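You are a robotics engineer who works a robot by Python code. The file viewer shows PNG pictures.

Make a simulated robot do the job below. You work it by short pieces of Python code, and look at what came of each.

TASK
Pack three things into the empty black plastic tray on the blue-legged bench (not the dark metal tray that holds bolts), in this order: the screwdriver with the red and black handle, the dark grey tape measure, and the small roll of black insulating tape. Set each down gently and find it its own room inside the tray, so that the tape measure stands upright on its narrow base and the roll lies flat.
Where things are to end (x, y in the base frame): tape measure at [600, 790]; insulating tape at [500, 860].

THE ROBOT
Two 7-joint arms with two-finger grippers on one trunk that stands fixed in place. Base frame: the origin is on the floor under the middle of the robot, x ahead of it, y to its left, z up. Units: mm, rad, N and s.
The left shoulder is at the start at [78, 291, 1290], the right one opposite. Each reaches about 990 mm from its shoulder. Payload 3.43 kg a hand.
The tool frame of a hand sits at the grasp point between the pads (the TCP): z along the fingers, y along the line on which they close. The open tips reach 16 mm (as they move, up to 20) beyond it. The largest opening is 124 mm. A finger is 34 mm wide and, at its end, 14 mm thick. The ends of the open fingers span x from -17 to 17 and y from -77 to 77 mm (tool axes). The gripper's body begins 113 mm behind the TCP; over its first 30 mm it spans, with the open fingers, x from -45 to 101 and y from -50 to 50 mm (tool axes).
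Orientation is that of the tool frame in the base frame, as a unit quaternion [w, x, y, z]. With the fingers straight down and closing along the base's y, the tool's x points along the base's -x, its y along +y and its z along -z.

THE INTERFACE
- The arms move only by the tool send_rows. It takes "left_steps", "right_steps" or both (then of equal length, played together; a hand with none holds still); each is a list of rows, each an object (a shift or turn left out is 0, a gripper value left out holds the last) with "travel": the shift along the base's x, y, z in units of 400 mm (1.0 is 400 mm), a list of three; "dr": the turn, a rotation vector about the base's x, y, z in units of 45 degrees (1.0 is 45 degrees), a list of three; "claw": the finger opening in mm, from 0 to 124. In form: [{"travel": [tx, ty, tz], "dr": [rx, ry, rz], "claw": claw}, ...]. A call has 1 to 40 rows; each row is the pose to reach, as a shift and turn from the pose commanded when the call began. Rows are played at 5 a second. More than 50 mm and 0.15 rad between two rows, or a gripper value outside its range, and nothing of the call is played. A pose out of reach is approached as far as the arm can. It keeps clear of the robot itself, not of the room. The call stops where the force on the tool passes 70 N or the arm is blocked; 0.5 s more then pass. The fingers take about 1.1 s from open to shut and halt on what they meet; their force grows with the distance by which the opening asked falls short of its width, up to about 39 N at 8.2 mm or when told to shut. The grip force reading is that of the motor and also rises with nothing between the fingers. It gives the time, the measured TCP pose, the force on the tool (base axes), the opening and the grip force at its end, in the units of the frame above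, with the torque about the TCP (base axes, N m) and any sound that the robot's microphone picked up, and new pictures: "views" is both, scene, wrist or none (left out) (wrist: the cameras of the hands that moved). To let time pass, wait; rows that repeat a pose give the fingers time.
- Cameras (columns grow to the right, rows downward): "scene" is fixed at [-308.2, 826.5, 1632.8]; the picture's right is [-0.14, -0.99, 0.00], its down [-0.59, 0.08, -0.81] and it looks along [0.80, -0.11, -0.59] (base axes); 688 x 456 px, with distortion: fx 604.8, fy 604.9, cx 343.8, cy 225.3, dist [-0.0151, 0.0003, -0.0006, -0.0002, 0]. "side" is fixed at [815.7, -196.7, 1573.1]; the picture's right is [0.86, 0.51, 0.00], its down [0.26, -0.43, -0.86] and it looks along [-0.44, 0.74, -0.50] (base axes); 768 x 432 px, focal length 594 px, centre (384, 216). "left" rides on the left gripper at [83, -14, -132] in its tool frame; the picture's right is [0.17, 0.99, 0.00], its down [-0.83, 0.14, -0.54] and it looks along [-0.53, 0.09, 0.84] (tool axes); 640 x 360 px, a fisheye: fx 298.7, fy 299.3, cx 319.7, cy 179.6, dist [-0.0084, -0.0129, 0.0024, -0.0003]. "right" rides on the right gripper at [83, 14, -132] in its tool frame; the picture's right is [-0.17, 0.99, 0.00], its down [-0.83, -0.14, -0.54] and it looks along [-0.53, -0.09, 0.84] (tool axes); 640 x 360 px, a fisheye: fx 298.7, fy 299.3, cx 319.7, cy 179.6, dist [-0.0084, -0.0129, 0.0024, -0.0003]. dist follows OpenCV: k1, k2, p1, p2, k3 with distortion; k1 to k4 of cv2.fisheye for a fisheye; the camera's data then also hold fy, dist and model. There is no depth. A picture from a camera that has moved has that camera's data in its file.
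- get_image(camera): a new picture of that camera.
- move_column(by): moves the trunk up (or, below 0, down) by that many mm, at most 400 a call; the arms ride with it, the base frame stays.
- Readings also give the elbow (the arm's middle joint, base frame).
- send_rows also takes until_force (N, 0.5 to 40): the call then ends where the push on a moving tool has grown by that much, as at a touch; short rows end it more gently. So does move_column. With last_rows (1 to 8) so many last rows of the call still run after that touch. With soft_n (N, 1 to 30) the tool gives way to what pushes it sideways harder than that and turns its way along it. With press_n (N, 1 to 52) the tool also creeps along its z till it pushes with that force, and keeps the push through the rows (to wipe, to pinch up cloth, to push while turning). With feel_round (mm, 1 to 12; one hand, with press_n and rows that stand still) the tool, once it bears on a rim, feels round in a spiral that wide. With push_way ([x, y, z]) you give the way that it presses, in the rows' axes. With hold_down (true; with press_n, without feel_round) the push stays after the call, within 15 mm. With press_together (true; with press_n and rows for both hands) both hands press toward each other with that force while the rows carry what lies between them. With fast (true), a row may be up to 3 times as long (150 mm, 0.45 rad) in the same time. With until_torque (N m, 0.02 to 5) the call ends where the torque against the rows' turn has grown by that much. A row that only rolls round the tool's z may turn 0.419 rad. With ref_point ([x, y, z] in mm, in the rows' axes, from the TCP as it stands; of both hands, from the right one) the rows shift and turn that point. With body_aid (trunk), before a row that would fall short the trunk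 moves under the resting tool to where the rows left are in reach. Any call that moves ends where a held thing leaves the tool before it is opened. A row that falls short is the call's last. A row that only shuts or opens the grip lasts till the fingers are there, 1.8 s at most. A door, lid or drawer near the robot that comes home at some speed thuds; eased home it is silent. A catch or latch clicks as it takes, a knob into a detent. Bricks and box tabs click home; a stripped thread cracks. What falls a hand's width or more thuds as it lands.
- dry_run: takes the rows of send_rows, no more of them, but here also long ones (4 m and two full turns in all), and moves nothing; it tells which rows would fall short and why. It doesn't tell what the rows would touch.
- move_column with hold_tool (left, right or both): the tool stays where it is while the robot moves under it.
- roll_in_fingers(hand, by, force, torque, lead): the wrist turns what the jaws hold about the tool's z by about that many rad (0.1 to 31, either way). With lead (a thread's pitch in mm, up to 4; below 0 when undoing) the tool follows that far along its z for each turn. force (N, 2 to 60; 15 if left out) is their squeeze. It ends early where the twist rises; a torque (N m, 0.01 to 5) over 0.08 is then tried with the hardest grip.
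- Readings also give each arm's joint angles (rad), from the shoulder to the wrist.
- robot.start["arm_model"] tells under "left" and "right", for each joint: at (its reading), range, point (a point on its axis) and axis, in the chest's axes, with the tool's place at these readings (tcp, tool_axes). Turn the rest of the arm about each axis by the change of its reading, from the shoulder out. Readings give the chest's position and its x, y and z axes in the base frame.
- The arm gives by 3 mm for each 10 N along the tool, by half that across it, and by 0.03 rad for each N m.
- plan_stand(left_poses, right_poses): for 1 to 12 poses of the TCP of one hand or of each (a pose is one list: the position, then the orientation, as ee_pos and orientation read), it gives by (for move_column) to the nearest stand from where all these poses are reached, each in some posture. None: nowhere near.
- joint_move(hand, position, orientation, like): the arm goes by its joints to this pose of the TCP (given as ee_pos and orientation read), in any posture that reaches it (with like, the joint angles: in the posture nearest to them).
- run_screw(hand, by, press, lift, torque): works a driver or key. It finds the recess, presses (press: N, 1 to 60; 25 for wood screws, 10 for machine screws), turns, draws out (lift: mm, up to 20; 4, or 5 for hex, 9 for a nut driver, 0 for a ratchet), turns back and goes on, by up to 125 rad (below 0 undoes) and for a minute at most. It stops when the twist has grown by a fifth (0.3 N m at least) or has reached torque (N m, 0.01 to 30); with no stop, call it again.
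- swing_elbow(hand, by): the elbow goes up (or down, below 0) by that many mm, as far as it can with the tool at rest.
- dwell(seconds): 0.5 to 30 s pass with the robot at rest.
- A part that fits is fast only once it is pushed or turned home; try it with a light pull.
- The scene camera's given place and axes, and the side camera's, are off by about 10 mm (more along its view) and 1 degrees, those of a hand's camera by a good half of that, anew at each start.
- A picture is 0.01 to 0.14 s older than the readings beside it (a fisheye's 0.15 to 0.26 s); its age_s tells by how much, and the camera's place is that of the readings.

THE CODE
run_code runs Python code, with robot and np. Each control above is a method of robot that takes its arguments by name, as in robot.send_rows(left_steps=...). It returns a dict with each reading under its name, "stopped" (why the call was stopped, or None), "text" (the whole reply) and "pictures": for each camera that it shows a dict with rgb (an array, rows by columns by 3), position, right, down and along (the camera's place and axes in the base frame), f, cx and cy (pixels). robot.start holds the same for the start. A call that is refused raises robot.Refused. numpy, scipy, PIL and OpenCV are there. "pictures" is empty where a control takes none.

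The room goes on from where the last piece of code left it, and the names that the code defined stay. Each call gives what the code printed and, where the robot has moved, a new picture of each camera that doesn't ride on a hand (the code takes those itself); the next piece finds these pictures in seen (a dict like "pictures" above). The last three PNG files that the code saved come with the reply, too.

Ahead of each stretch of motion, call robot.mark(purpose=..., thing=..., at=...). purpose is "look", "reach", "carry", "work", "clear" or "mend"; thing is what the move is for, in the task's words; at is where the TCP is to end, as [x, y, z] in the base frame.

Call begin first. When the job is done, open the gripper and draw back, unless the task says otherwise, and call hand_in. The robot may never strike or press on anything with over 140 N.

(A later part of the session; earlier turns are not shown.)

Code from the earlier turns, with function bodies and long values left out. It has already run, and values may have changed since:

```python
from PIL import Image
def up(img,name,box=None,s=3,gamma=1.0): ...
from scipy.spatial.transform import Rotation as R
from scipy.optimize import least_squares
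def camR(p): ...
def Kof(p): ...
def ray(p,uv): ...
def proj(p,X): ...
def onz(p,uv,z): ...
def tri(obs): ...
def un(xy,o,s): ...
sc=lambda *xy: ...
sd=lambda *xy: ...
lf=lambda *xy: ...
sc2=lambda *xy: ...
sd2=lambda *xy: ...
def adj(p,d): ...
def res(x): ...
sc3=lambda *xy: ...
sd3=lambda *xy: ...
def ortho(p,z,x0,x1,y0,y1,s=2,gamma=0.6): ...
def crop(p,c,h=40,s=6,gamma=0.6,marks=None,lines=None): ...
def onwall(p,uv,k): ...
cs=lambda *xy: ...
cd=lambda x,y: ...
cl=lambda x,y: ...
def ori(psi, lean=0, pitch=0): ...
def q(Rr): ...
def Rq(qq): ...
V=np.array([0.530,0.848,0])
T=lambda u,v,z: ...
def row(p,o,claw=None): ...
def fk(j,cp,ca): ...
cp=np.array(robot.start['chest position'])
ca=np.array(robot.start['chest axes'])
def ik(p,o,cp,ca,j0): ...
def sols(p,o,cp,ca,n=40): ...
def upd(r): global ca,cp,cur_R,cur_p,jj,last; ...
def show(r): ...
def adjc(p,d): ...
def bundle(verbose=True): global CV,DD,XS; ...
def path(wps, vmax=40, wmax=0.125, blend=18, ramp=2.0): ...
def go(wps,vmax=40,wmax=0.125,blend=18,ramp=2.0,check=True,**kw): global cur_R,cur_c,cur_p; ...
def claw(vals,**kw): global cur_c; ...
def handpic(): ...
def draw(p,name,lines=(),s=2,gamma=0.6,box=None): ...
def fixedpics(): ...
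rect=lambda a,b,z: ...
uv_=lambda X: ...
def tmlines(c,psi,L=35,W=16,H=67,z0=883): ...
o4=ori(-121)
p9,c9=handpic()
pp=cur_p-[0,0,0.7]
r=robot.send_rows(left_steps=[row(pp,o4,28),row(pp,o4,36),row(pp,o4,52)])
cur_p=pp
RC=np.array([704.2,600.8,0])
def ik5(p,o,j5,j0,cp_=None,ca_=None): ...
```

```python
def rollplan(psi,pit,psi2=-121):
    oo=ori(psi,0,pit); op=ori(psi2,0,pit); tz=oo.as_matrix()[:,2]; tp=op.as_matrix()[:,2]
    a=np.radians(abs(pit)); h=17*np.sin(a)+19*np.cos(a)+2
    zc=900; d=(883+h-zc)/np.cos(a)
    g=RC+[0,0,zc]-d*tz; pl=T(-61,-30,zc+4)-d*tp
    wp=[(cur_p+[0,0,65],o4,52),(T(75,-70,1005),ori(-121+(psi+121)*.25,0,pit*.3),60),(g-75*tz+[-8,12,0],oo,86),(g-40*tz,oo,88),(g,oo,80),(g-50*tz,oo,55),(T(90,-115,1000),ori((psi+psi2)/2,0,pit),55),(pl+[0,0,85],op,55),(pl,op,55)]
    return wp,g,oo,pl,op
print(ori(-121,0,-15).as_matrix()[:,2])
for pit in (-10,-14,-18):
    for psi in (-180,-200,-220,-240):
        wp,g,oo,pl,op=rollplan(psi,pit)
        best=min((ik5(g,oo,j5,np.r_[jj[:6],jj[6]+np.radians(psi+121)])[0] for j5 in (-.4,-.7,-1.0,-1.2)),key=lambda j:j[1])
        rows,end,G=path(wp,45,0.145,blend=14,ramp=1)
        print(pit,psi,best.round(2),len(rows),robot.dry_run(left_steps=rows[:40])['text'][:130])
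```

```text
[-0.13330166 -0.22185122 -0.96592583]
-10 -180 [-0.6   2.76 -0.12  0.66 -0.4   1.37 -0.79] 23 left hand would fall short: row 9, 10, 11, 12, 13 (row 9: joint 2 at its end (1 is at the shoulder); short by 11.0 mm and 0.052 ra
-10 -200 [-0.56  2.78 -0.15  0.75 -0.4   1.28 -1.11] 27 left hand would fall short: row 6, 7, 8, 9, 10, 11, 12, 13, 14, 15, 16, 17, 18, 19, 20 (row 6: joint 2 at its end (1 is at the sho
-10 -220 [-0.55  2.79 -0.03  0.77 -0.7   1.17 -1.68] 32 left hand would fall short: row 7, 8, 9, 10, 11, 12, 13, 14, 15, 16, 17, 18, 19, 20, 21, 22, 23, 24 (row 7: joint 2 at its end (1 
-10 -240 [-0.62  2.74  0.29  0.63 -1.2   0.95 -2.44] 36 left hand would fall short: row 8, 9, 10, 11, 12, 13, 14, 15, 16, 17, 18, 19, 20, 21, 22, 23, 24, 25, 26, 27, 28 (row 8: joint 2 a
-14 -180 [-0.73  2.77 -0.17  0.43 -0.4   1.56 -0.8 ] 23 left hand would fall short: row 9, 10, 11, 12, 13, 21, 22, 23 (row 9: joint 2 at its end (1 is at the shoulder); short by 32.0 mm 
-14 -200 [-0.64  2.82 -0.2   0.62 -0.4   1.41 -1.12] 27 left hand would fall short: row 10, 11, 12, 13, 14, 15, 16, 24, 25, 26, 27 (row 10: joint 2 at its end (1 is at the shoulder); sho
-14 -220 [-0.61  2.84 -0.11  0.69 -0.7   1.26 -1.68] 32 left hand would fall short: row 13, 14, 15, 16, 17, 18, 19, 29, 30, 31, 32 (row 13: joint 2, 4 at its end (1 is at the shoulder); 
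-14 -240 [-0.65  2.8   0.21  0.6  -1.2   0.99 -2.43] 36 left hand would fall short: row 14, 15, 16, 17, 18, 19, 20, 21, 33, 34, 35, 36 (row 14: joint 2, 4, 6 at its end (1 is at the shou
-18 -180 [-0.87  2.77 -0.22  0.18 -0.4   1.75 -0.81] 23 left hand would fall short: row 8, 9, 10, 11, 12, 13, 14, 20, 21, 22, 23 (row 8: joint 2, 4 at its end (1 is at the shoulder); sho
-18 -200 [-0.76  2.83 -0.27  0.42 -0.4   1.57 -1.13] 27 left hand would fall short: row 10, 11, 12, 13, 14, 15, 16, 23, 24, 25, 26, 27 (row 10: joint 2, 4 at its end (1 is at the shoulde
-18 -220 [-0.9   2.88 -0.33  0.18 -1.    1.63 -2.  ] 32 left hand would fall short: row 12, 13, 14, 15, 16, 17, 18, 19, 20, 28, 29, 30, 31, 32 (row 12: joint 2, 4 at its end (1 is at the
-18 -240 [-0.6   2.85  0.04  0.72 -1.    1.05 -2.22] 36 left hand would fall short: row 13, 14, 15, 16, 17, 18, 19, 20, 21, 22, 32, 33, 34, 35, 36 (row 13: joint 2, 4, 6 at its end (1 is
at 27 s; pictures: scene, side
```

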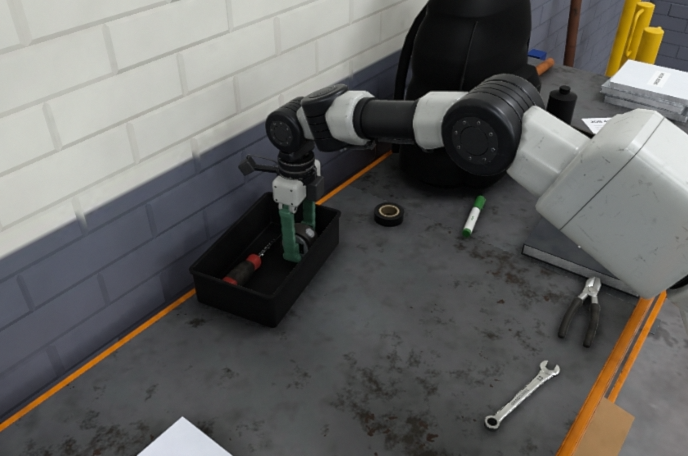

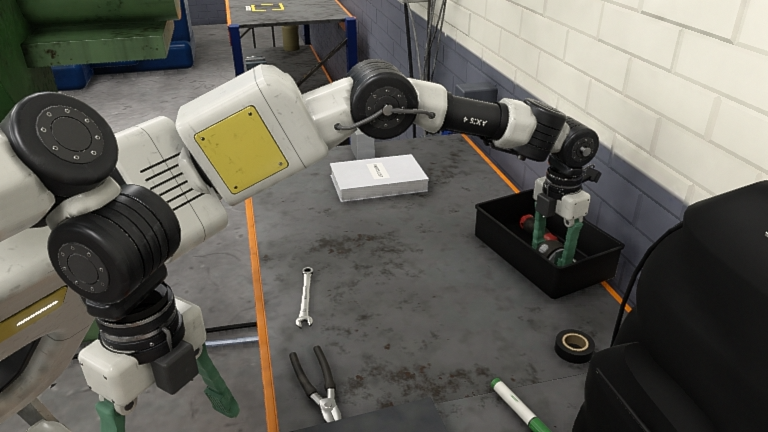

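```python
for pit in (8,12,16):
    for psi in (-165,-180,-200,-220):
        wp,g,oo,pl,op=rollplan(psi,pit)
        best=min((ik5(g,oo,j5,np.r_[jj[:6],jj[6]+np.radians(psi+121)])[0] for j5 in (-.4,-.7,-1.0,-1.2)),key=lambda j:j[1])
        rows,end,G=path(wp,45,0.145,blend=14,ramp=1)
        print(pit,psi,best.round(2),len(rows),robot.dry_run(left_steps=rows[:40])['text'][:150])
```

```text
8 -165 [-0.49  2.38  0.77  0.99 -1.2   0.47 -1.08] 20 every row is in reach
8 -180 [-0.5   2.38  0.78  0.97 -1.2   0.5  -1.36] 22 every row is in reach
8 -200 [-0.52  2.39  0.76  0.9  -1.2   0.58 -1.75] 27 every row is in reach
8 -220 [-0.54  2.43  0.71  0.81 -1.2   0.7  -2.14] 32 every row is in reach
12 -165 [-0.49  2.29  0.88  1.11 -1.2   0.32 -1.04] 21 every row is in reach
12 -180 [-0.5   2.28  0.9   1.08 -1.2   0.36 -1.34] 22 every row is in reach
12 -200 [-0.52  2.29  0.89  0.99 -1.2   0.47 -1.74] 27 every row is in reach
12 -220 [-0.54  2.35  0.81  0.86 -1.2   0.64 -2.15] 32 every row is in reach
16 -165 [-0.5   2.21  0.98  1.22 -1.2   0.18 -1.02] 21 every row is in reach
16 -180 [-0.53  2.18  1.03  1.18 -1.2   0.24 -1.33] 22 every row is in reach
16 -200 [-0.54  2.2   1.02  1.07 -1.2   0.37 -1.75] 27 every row is in reach
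16 -220 [-0.55  2.28  0.92  0.91 -1.2   0.58 -2.16] 32 every row is in reach
at 27 s; pictures: scene, side
```

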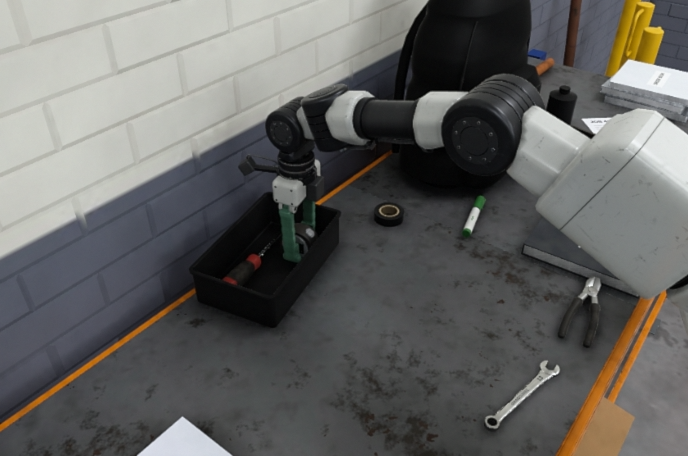

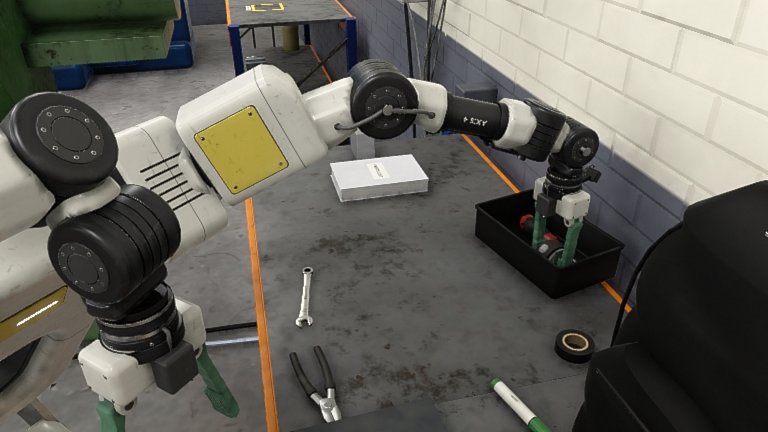

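```python
wp,g,oo,pl,op=rollplan(-163,9); tz=oo.as_matrix()[:,2]; print(g,pl)
robot.mark(purpose='reach',thing='small roll of black insulating tape',at=g.tolist())
r=go([(cur_p+[0,0,82],o4,52),(T(74,-75,1008),ori(-130,0,3),60),(g-82*tz+[-6,14,0],oo,86),(g-42*tz,oo,88)],vmax=34,blend=13)
```

```text
[703.22677479 600.50245519 906.42546438] [498.74784906 854.31766634 910.42546438]
time: 30.6
left_ee_pos: [699.2, 599.1, 948.9]
left_orientation: [-0.012, 0.986, 0.148, 0.079]
left_contact_force: [0.0, 0.4, -0.2]
left_torque: [-0.01, 0.0, 0.01]
left_opening: 88.9
left_gripper_force: 0.1
left_joint angles: [-0.232, 2.527, 0.227, 1.183, -0.775, 0.719, -0.71]
left_elbow: [364.9, 507.9, 1333.3]
left joints allow a turn about the tool's z of: [2.269, -4.189]
trunk travel left (down, up): [-296.0, 295.0]
chest position: [87.1, 0.3, 1158.8]
chest axes: [[0.811, 0.0, -0.5851], [0.0, 1.0, 0.0], [0.5851, 0.0, 0.811]]
rows 12 err [2.3 0.5 1. ] [ 0.001 -0.003  0.001]
at 31 s; pictures: scene, side
```

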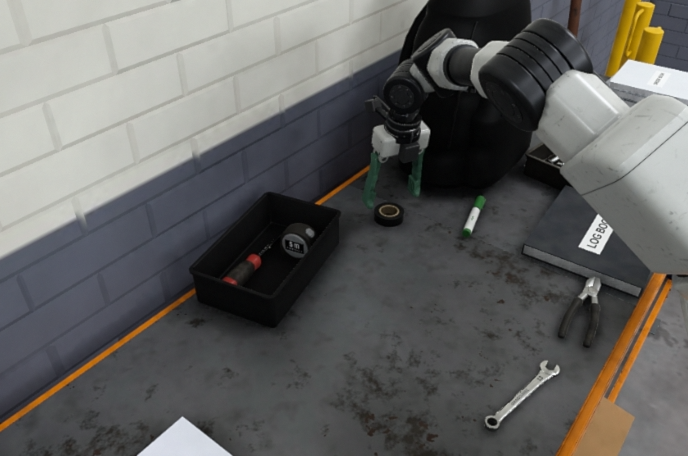

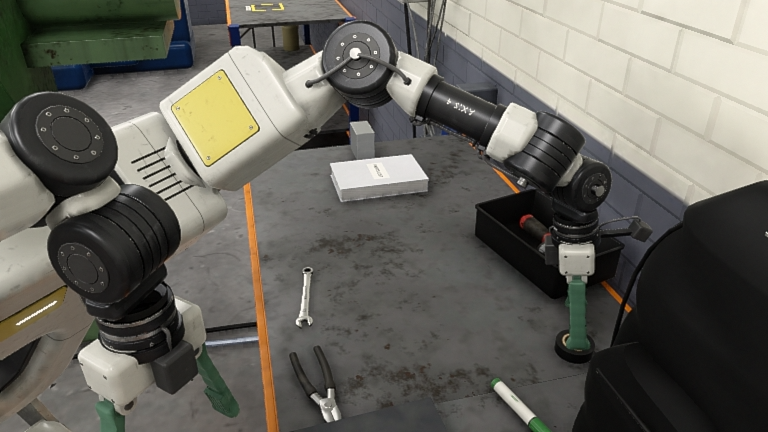

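```python
p10,c10=handpic(); F=fixedpics()
circ=lambda c,rr,z:[[c[0]+rr*np.cos(t),c[1]+rr*np.sin(t),z] for t in np.linspace(0,2*np.pi,25)]
draw(c10,'a.png',[circ(RC,31,901.5),circ(RC,31,883)])
Image.fromarray(np.hstack([ortho(p,901.5,650,760,550,660,s=4) for p in [F['side'],c9,c10]])).save('b.png')
```

```text
at 31 s; pictures: a.png, b.png
```

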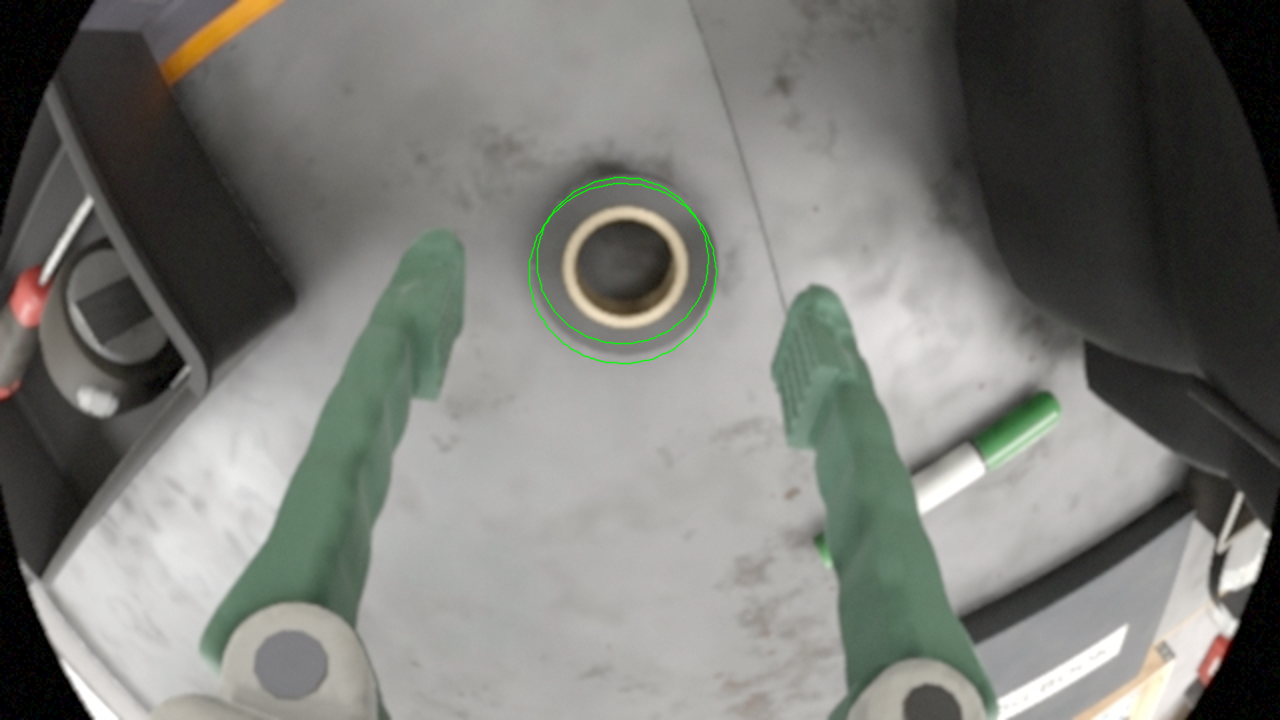

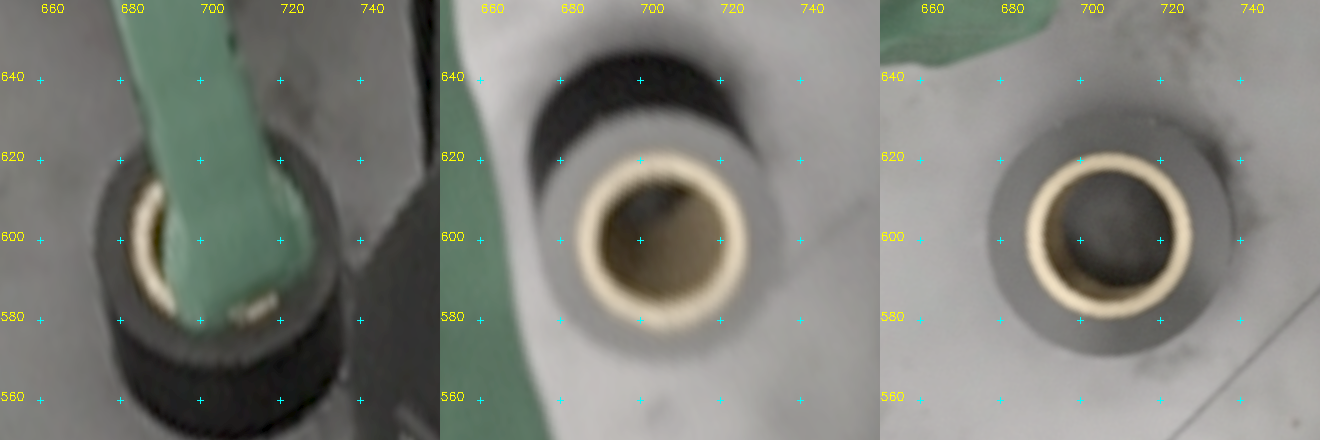

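```python
r=go([(g+[0,0,-1.2],oo,80)],vmax=16,ramp=1.5)
if abs(r['left_contact_force'][2])<4:
    r=claw([55,55])
p11,c11=handpic(); draw(c11,'a.png',[circ([706,601],31,901.5)])
```

```text
time: 32.0
left_ee_pos: [704.7, 600.7, 906.5]
left_orientation: [-0.012, 0.986, 0.148, 0.079]
left_contact_force: [-0.7, 0.0, 0.3]
left_torque: [-0.05, -0.03, -0.02]
left_opening: 79.4
left_gripper_force: 0.1
left_joint angles: [-0.326, 2.491, 0.302, 1.159, -0.784, 0.651, -0.73]
left_elbow: [376.3, 515.9, 1300.9]
left joints allow a turn about the tool's z of: [2.443, -4.189]
trunk travel left (down, up): [-296.0, 295.0]
chest position: [86.8, 0.2, 1158.1]
chest axes: [[0.8108, 0.0001, -0.5853], [0.0, 1.0, 0.0001], [0.5853, -0.0001, 0.8108]]
rows 5 err [1.5 0.2 1.3] [ 0.001 -0.003  0.001]
time: 33.1
left_ee_pos: [704.6, 600.8, 906.5]
left_orientation: [-0.012, 0.986, 0.148, 0.079]
left_contact_force: [0.4, 0.0, 1.0]
left_mean force: [0.06, -0.12, 0.04]
left_torque: [0.03, -0.02, -0.01]
left_opening: 61.2
left_gripper_force: 23.1
left_joint angles: [-0.326, 2.491, 0.302, 1.159, -0.784, 0.651, -0.73]
left_elbow: [376.3, 515.9, 1300.9]
left joints allow a turn about the tool's z of: [2.443, -4.189]
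trunk travel left (down, up): [-296.0, 295.0]
chest position: [87.0, 0.3, 1158.1]
chest axes: [[0.8107, 0.0, -0.5854], [0.0, 1.0, 0.0], [0.5854, 0.0, 0.8107]]
at 33 s; pictures: scene, side, a.png
```

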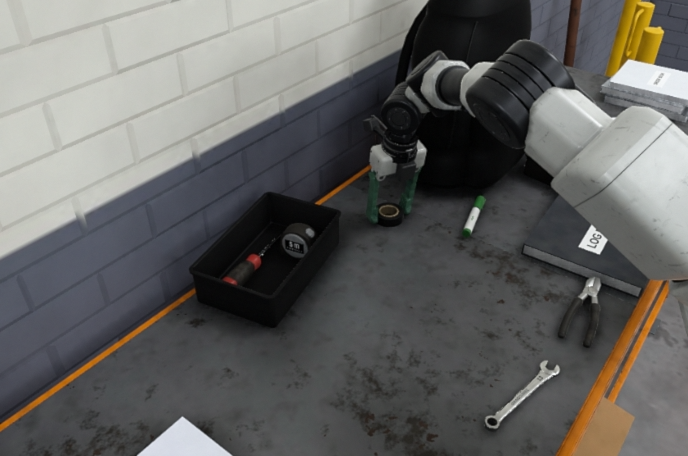

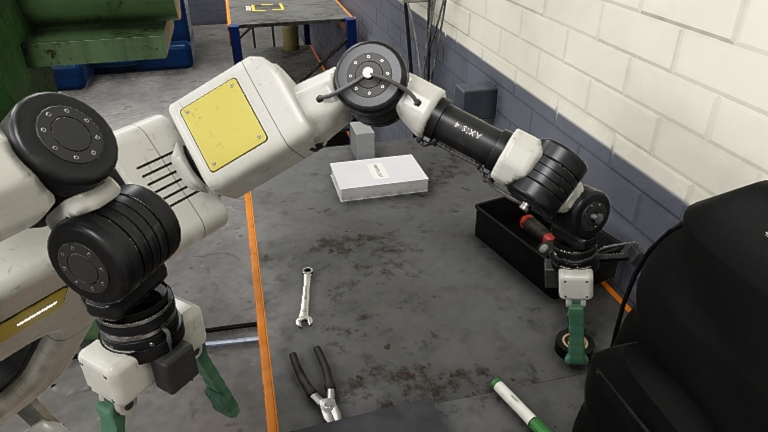

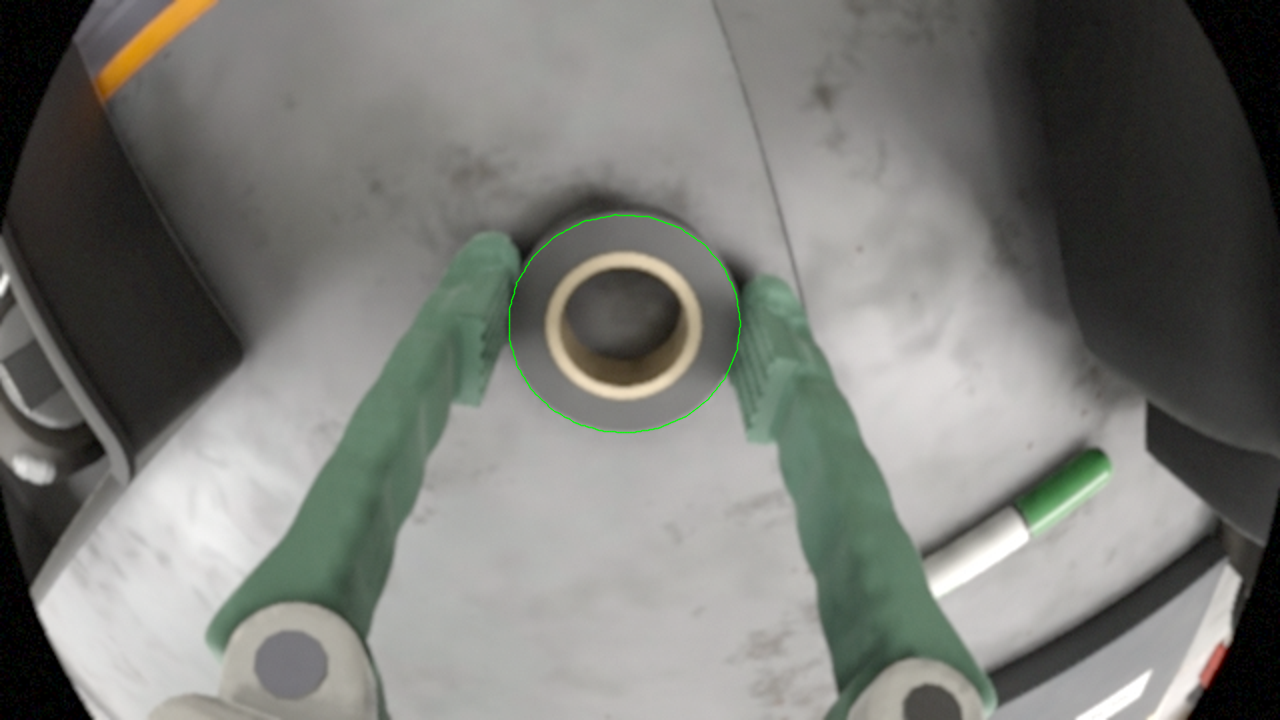

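```python
op=ori(-122,0,9); pl=T(-62.5,-29,910.5)
robot.mark(purpose='carry',thing='small roll of black insulating tape',at=pl.tolist())
r=go([(cur_p-45*tz,oo,None),([672,640,1000],ori(-156,0,9),None),(T(-42,-42,1006),ori(-124,0,9),None),(pl+[0,0,80],op,None)],vmax=34,blend=13)
```

```text
time: 36.4
left_ee_pos: [499.4, 857.9, 990.5]
left_orientation: [-0.04, 0.872, 0.483, 0.07]
left_contact_force: [-0.3, 0.0, -0.4]
left_torque: [0.0, 0.04, 0.02]
left_opening: 61.2
left_gripper_force: 22.9
left_joint angles: [0.009, 2.222, -0.087, 0.927, -1.065, 0.773, -0.728]
left_elbow: [258.8, 597.7, 1318.3]
left joints allow a turn about the tool's z of: [4.189, -4.014]
trunk travel left (down, up): [-296.0, 295.0]
chest position: [87.0, 0.4, 1158.3]
chest axes: [[0.8108, 0.0, -0.5853], [-0.0001, 1.0, 0.0], [0.5853, 0.0001, 0.8108]]
rows 14 err [0.9 1.1 0. ] [ 0.005 -0.    -0.   ]
at 36 s; pictures: scene, side
```

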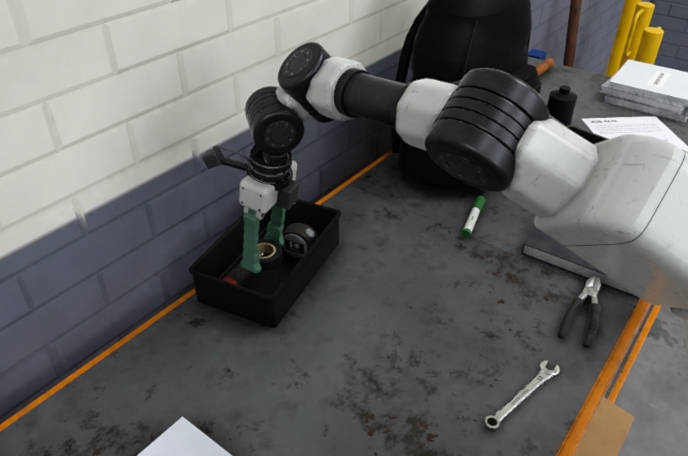

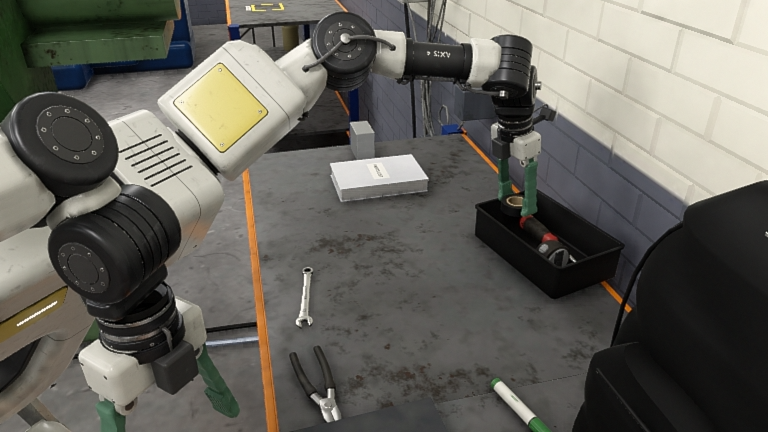

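```python
p12,c12=handpic(); F=fixedpics()
e=np.array(last['left_ee_pos']); print(uv_(e))
rc=e+1.4*V
draw(c12,'a.png',[circ(rc,31,e[2]-5),circ(rc,31,887),rect(125,77,956)],gamma=0.5)
Image.fromarray(np.hstack([crop(F[c],e-[0,0,20],h=60,s=5,lines=[circ(rc,31,e[2]-5)]) for c in ['scene','side']])).save('b.png')
```

```text
[-62.3 -27.6 990.5]
crop origin 204 197 s 5
crop origin 455 147 s 5
at 36 s; pictures: a.png, b.png
```

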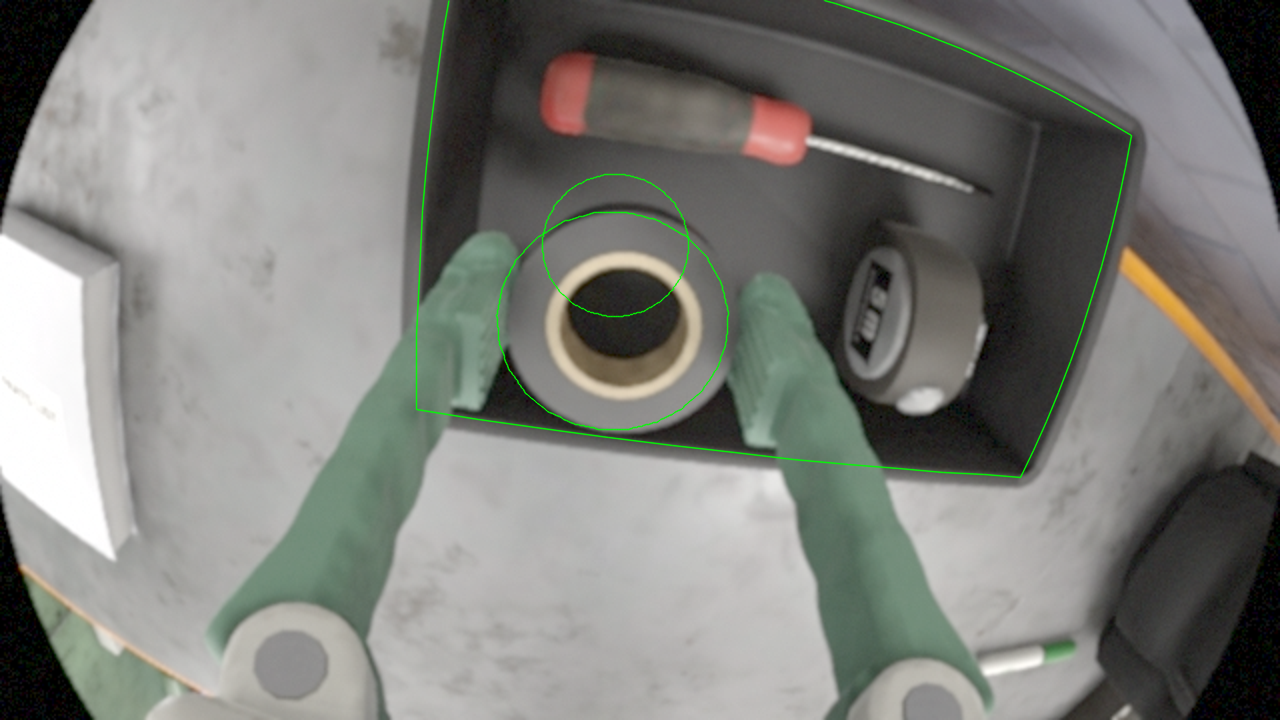

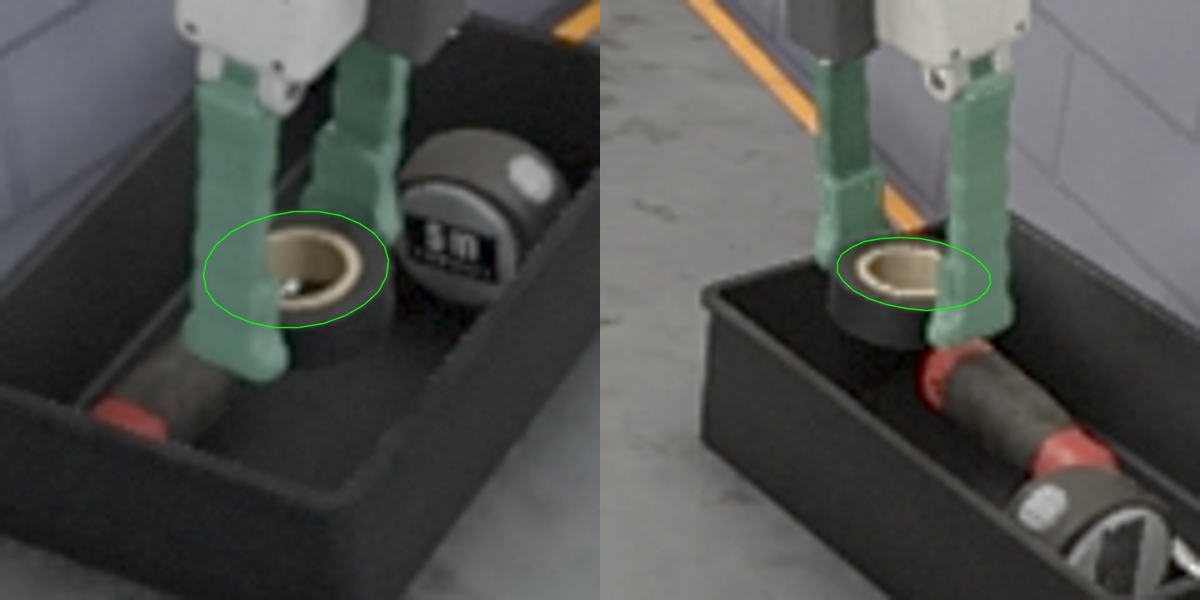

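```python
r=go([(pl+[0,0,8],op,None)],vmax=22,ramp=1.5)
print(uv_(r['left_ee_pos']))
r=go([(pl+[0,0,-5],op,None)],vmax=2.5,ramp=0.5,until_force=2.0)
print(uv_(r['left_ee_pos']))
```

```text
time: 37.9
left_ee_pos: [499.0, 858.3, 919.9]
left_orientation: [-0.04, 0.872, 0.483, 0.071]
left_contact_force: [0.3, 0.6, -0.4]
left_torque: [-0.01, -0.03, 0.01]
left_opening: 61.2
left_gripper_force: 23.3
left_joint angles: [-0.056, 2.131, -0.026, 1.002, -0.97, 0.646, -0.651]
left_elbow: [256.1, 618.1, 1283.2]
left joints allow a turn about the tool's z of: [4.014, -4.014]
trunk travel left (down, up): [-296.0, 295.0]
chest position: [86.9, 0.3, 1158.3]
chest axes: [[0.8109, 0.0, -0.5852], [0.0, 1.0, 0.0], [0.5852, 0.0, 0.8109]]
rows 5 err [0.5 1.5 1.4] [ 0.006 -0.002 -0.001]
[-62.9 -27.5 919.9]
time: 39.6
left_ee_pos: [498.5, 855.5, 910.6]
left_orientation: [-0.04, 0.872, 0.483, 0.07]
left_contact_force: [-0.6, 0.6, -0.1]
left_torque: [0.0, 0.01, 0.02]
left_opening: 61.2
left_gripper_force: 22.8
left_joint angles: [-0.054, 2.121, -0.019, 1.025, -0.963, 0.623, -0.639]
left_elbow: [253.6, 619.5, 1280.1]
left joints allow a turn about the tool's z of: [4.014, -4.014]
trunk travel left (down, up): [-296.0, 295.0]
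chest position: [86.9, 0.2, 1158.3]
chest axes: [[0.8108, 0.0, -0.5853], [0.0, 1.0, 0.0], [0.5853, 0.0, 0.8108]]
stopped in row 6 (left hand): the force on the tool changed by as much as was asked; the commanded pose now lies on the row's line, as far along as the tool got
STOPPED stopped in row 6 (left hand): the force on the tool changed by as much as was asked; the commanded pose now lies on the row's line, as far along as the tool got
[-61.8 -30.1 910.6]
at 40 s; pictures: scene, side
```

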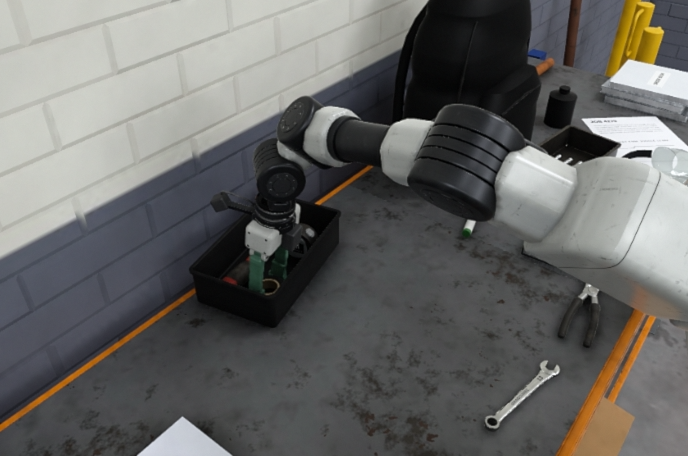

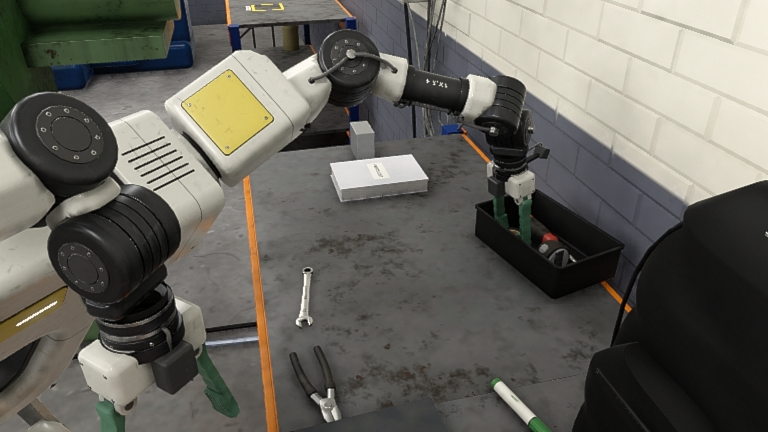

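```python
cur_p=pl.copy(); cur_R=op
endp=T(-62,-95,1085)
robot.mark(purpose='clear',thing='small roll of black insulating tape',at=endp.tolist())
r=claw([71])
r=go([(T(-61,-32,1005),op,71),(endp,op,90)],vmax=32,blend=14)
```

```text
time: 40.1
left_ee_pos: [498.5, 855.5, 910.6]
left_orientation: [-0.04, 0.872, 0.483, 0.07]
left_contact_force: [-1.3, 0.1, 0.2]
left_mean force: [-0.28, -0.16, -0.01]
left_torque: [-0.02, -0.04, -0.01]
left_opening: 70.7
left_gripper_force: 0.1
left_joint angles: [-0.054, 2.121, -0.021, 1.025, -0.963, 0.621, -0.639]
left_elbow: [254.0, 618.6, 1280.2]
left joints allow a turn about the tool's z of: [4.014, -4.014]
trunk travel left (down, up): [-296.0, 295.0]
chest position: [86.9, 0.3, 1158.3]
chest axes: [[0.8108, 0.0, -0.5853], [0.0, 1.0, 0.0], [0.5853, 0.0, 0.8108]]
time: 42.4
left_ee_pos: [466.2, 799.4, 1084.2]
left_orientation: [-0.041, 0.871, 0.485, 0.07]
left_contact_force: [0.7, 0.6, 0.9]
left_torque: [0.02, 0.03, -0.01]
left_opening: 88.7
left_gripper_force: 0.1
left_joint angles: [0.353, 2.316, -0.175, 1.185, -1.243, 0.73, -0.71]
left_elbow: [201.0, 577.5, 1385.0]
left joints allow a turn about the tool's z of: [2.618, -3.84]
trunk travel left (down, up): [-296.0, 295.0]
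chest position: [86.9, 0.4, 1158.3]
chest axes: [[0.8108, 0.0, -0.5853], [0.0, 1.0, -0.0001], [0.5853, 0.0001, 0.8108]]
rows 9 err [ 2.2 -1.2 -0.8] [0.006 0.    0.004]
at 42 s; pictures: scene, side
```

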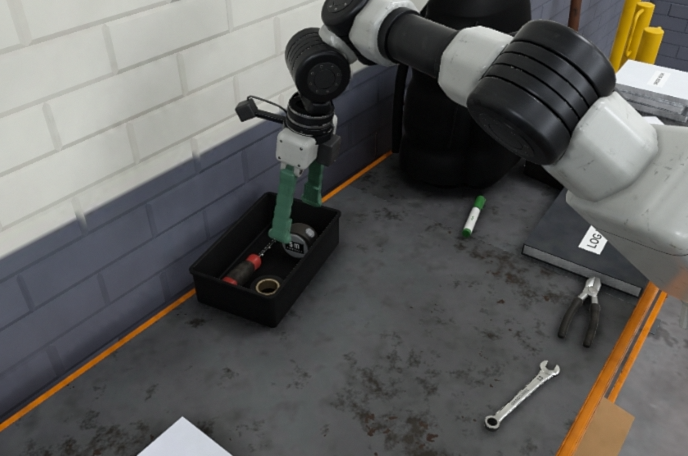

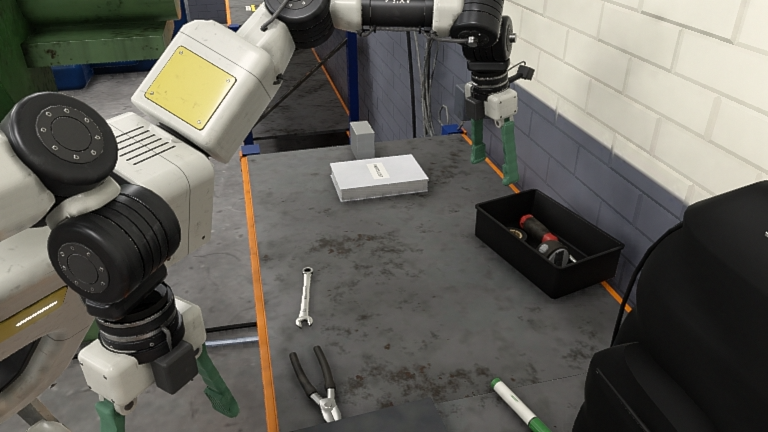

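```python
p13,c13=handpic(); F=fixedpics()
Ls=[circ([500,860],31,905.5),rect(125,77,956)]+tmlines([600,790],-121,34,15,65,z0=887)
draw(c13,'a.png',Ls,gamma=0.5,s=4,box=(210,0,520,190))
draw(c13,'c.png',gamma=0.5,s=4,box=(210,0,520,190))
Image.fromarray(np.hstack([crop(F[c],T(0,0,930),h=85,s=4,lines=[rect(125,77,956)]) for c in ['scene','side']])).save('b.png')
```

```text
crop origin 185 165 s 4
crop origin 458 150 s 4
at 42 s; pictures: a.png, c.png, b.png
```

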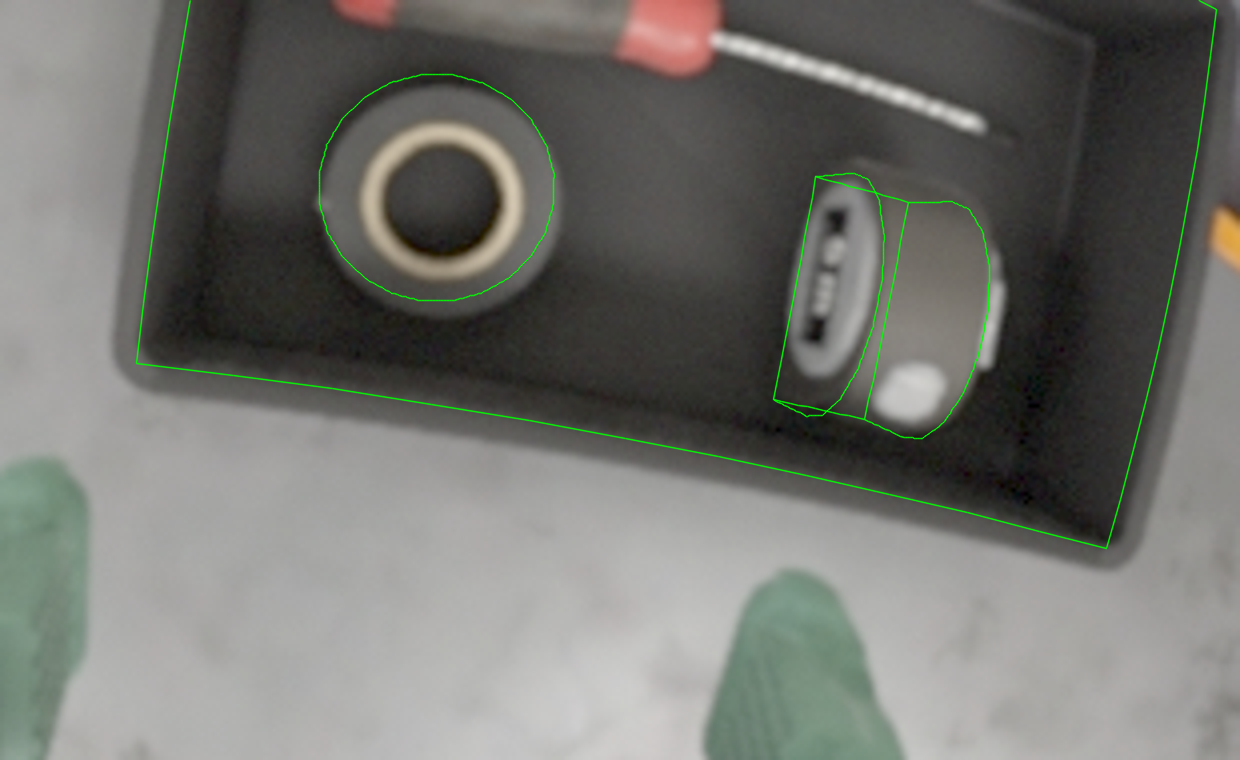

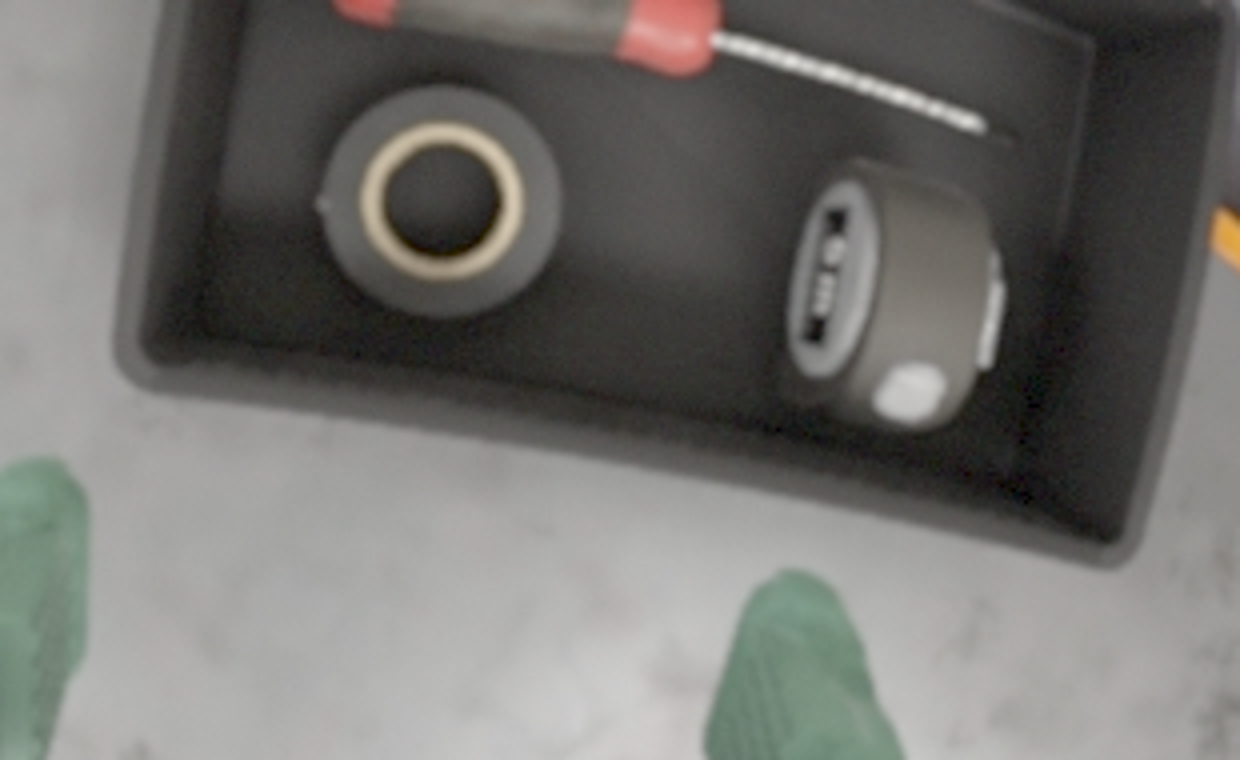

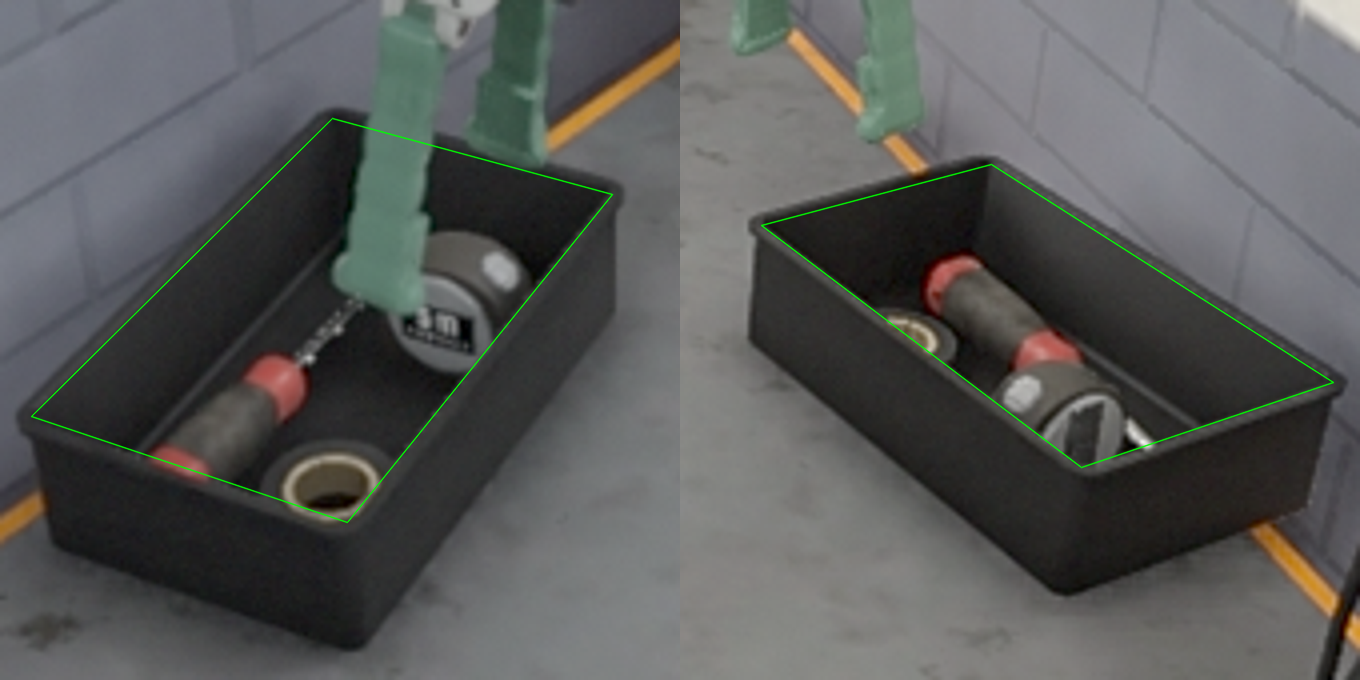

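Request:
hand_in()

```text
Handed in.
```

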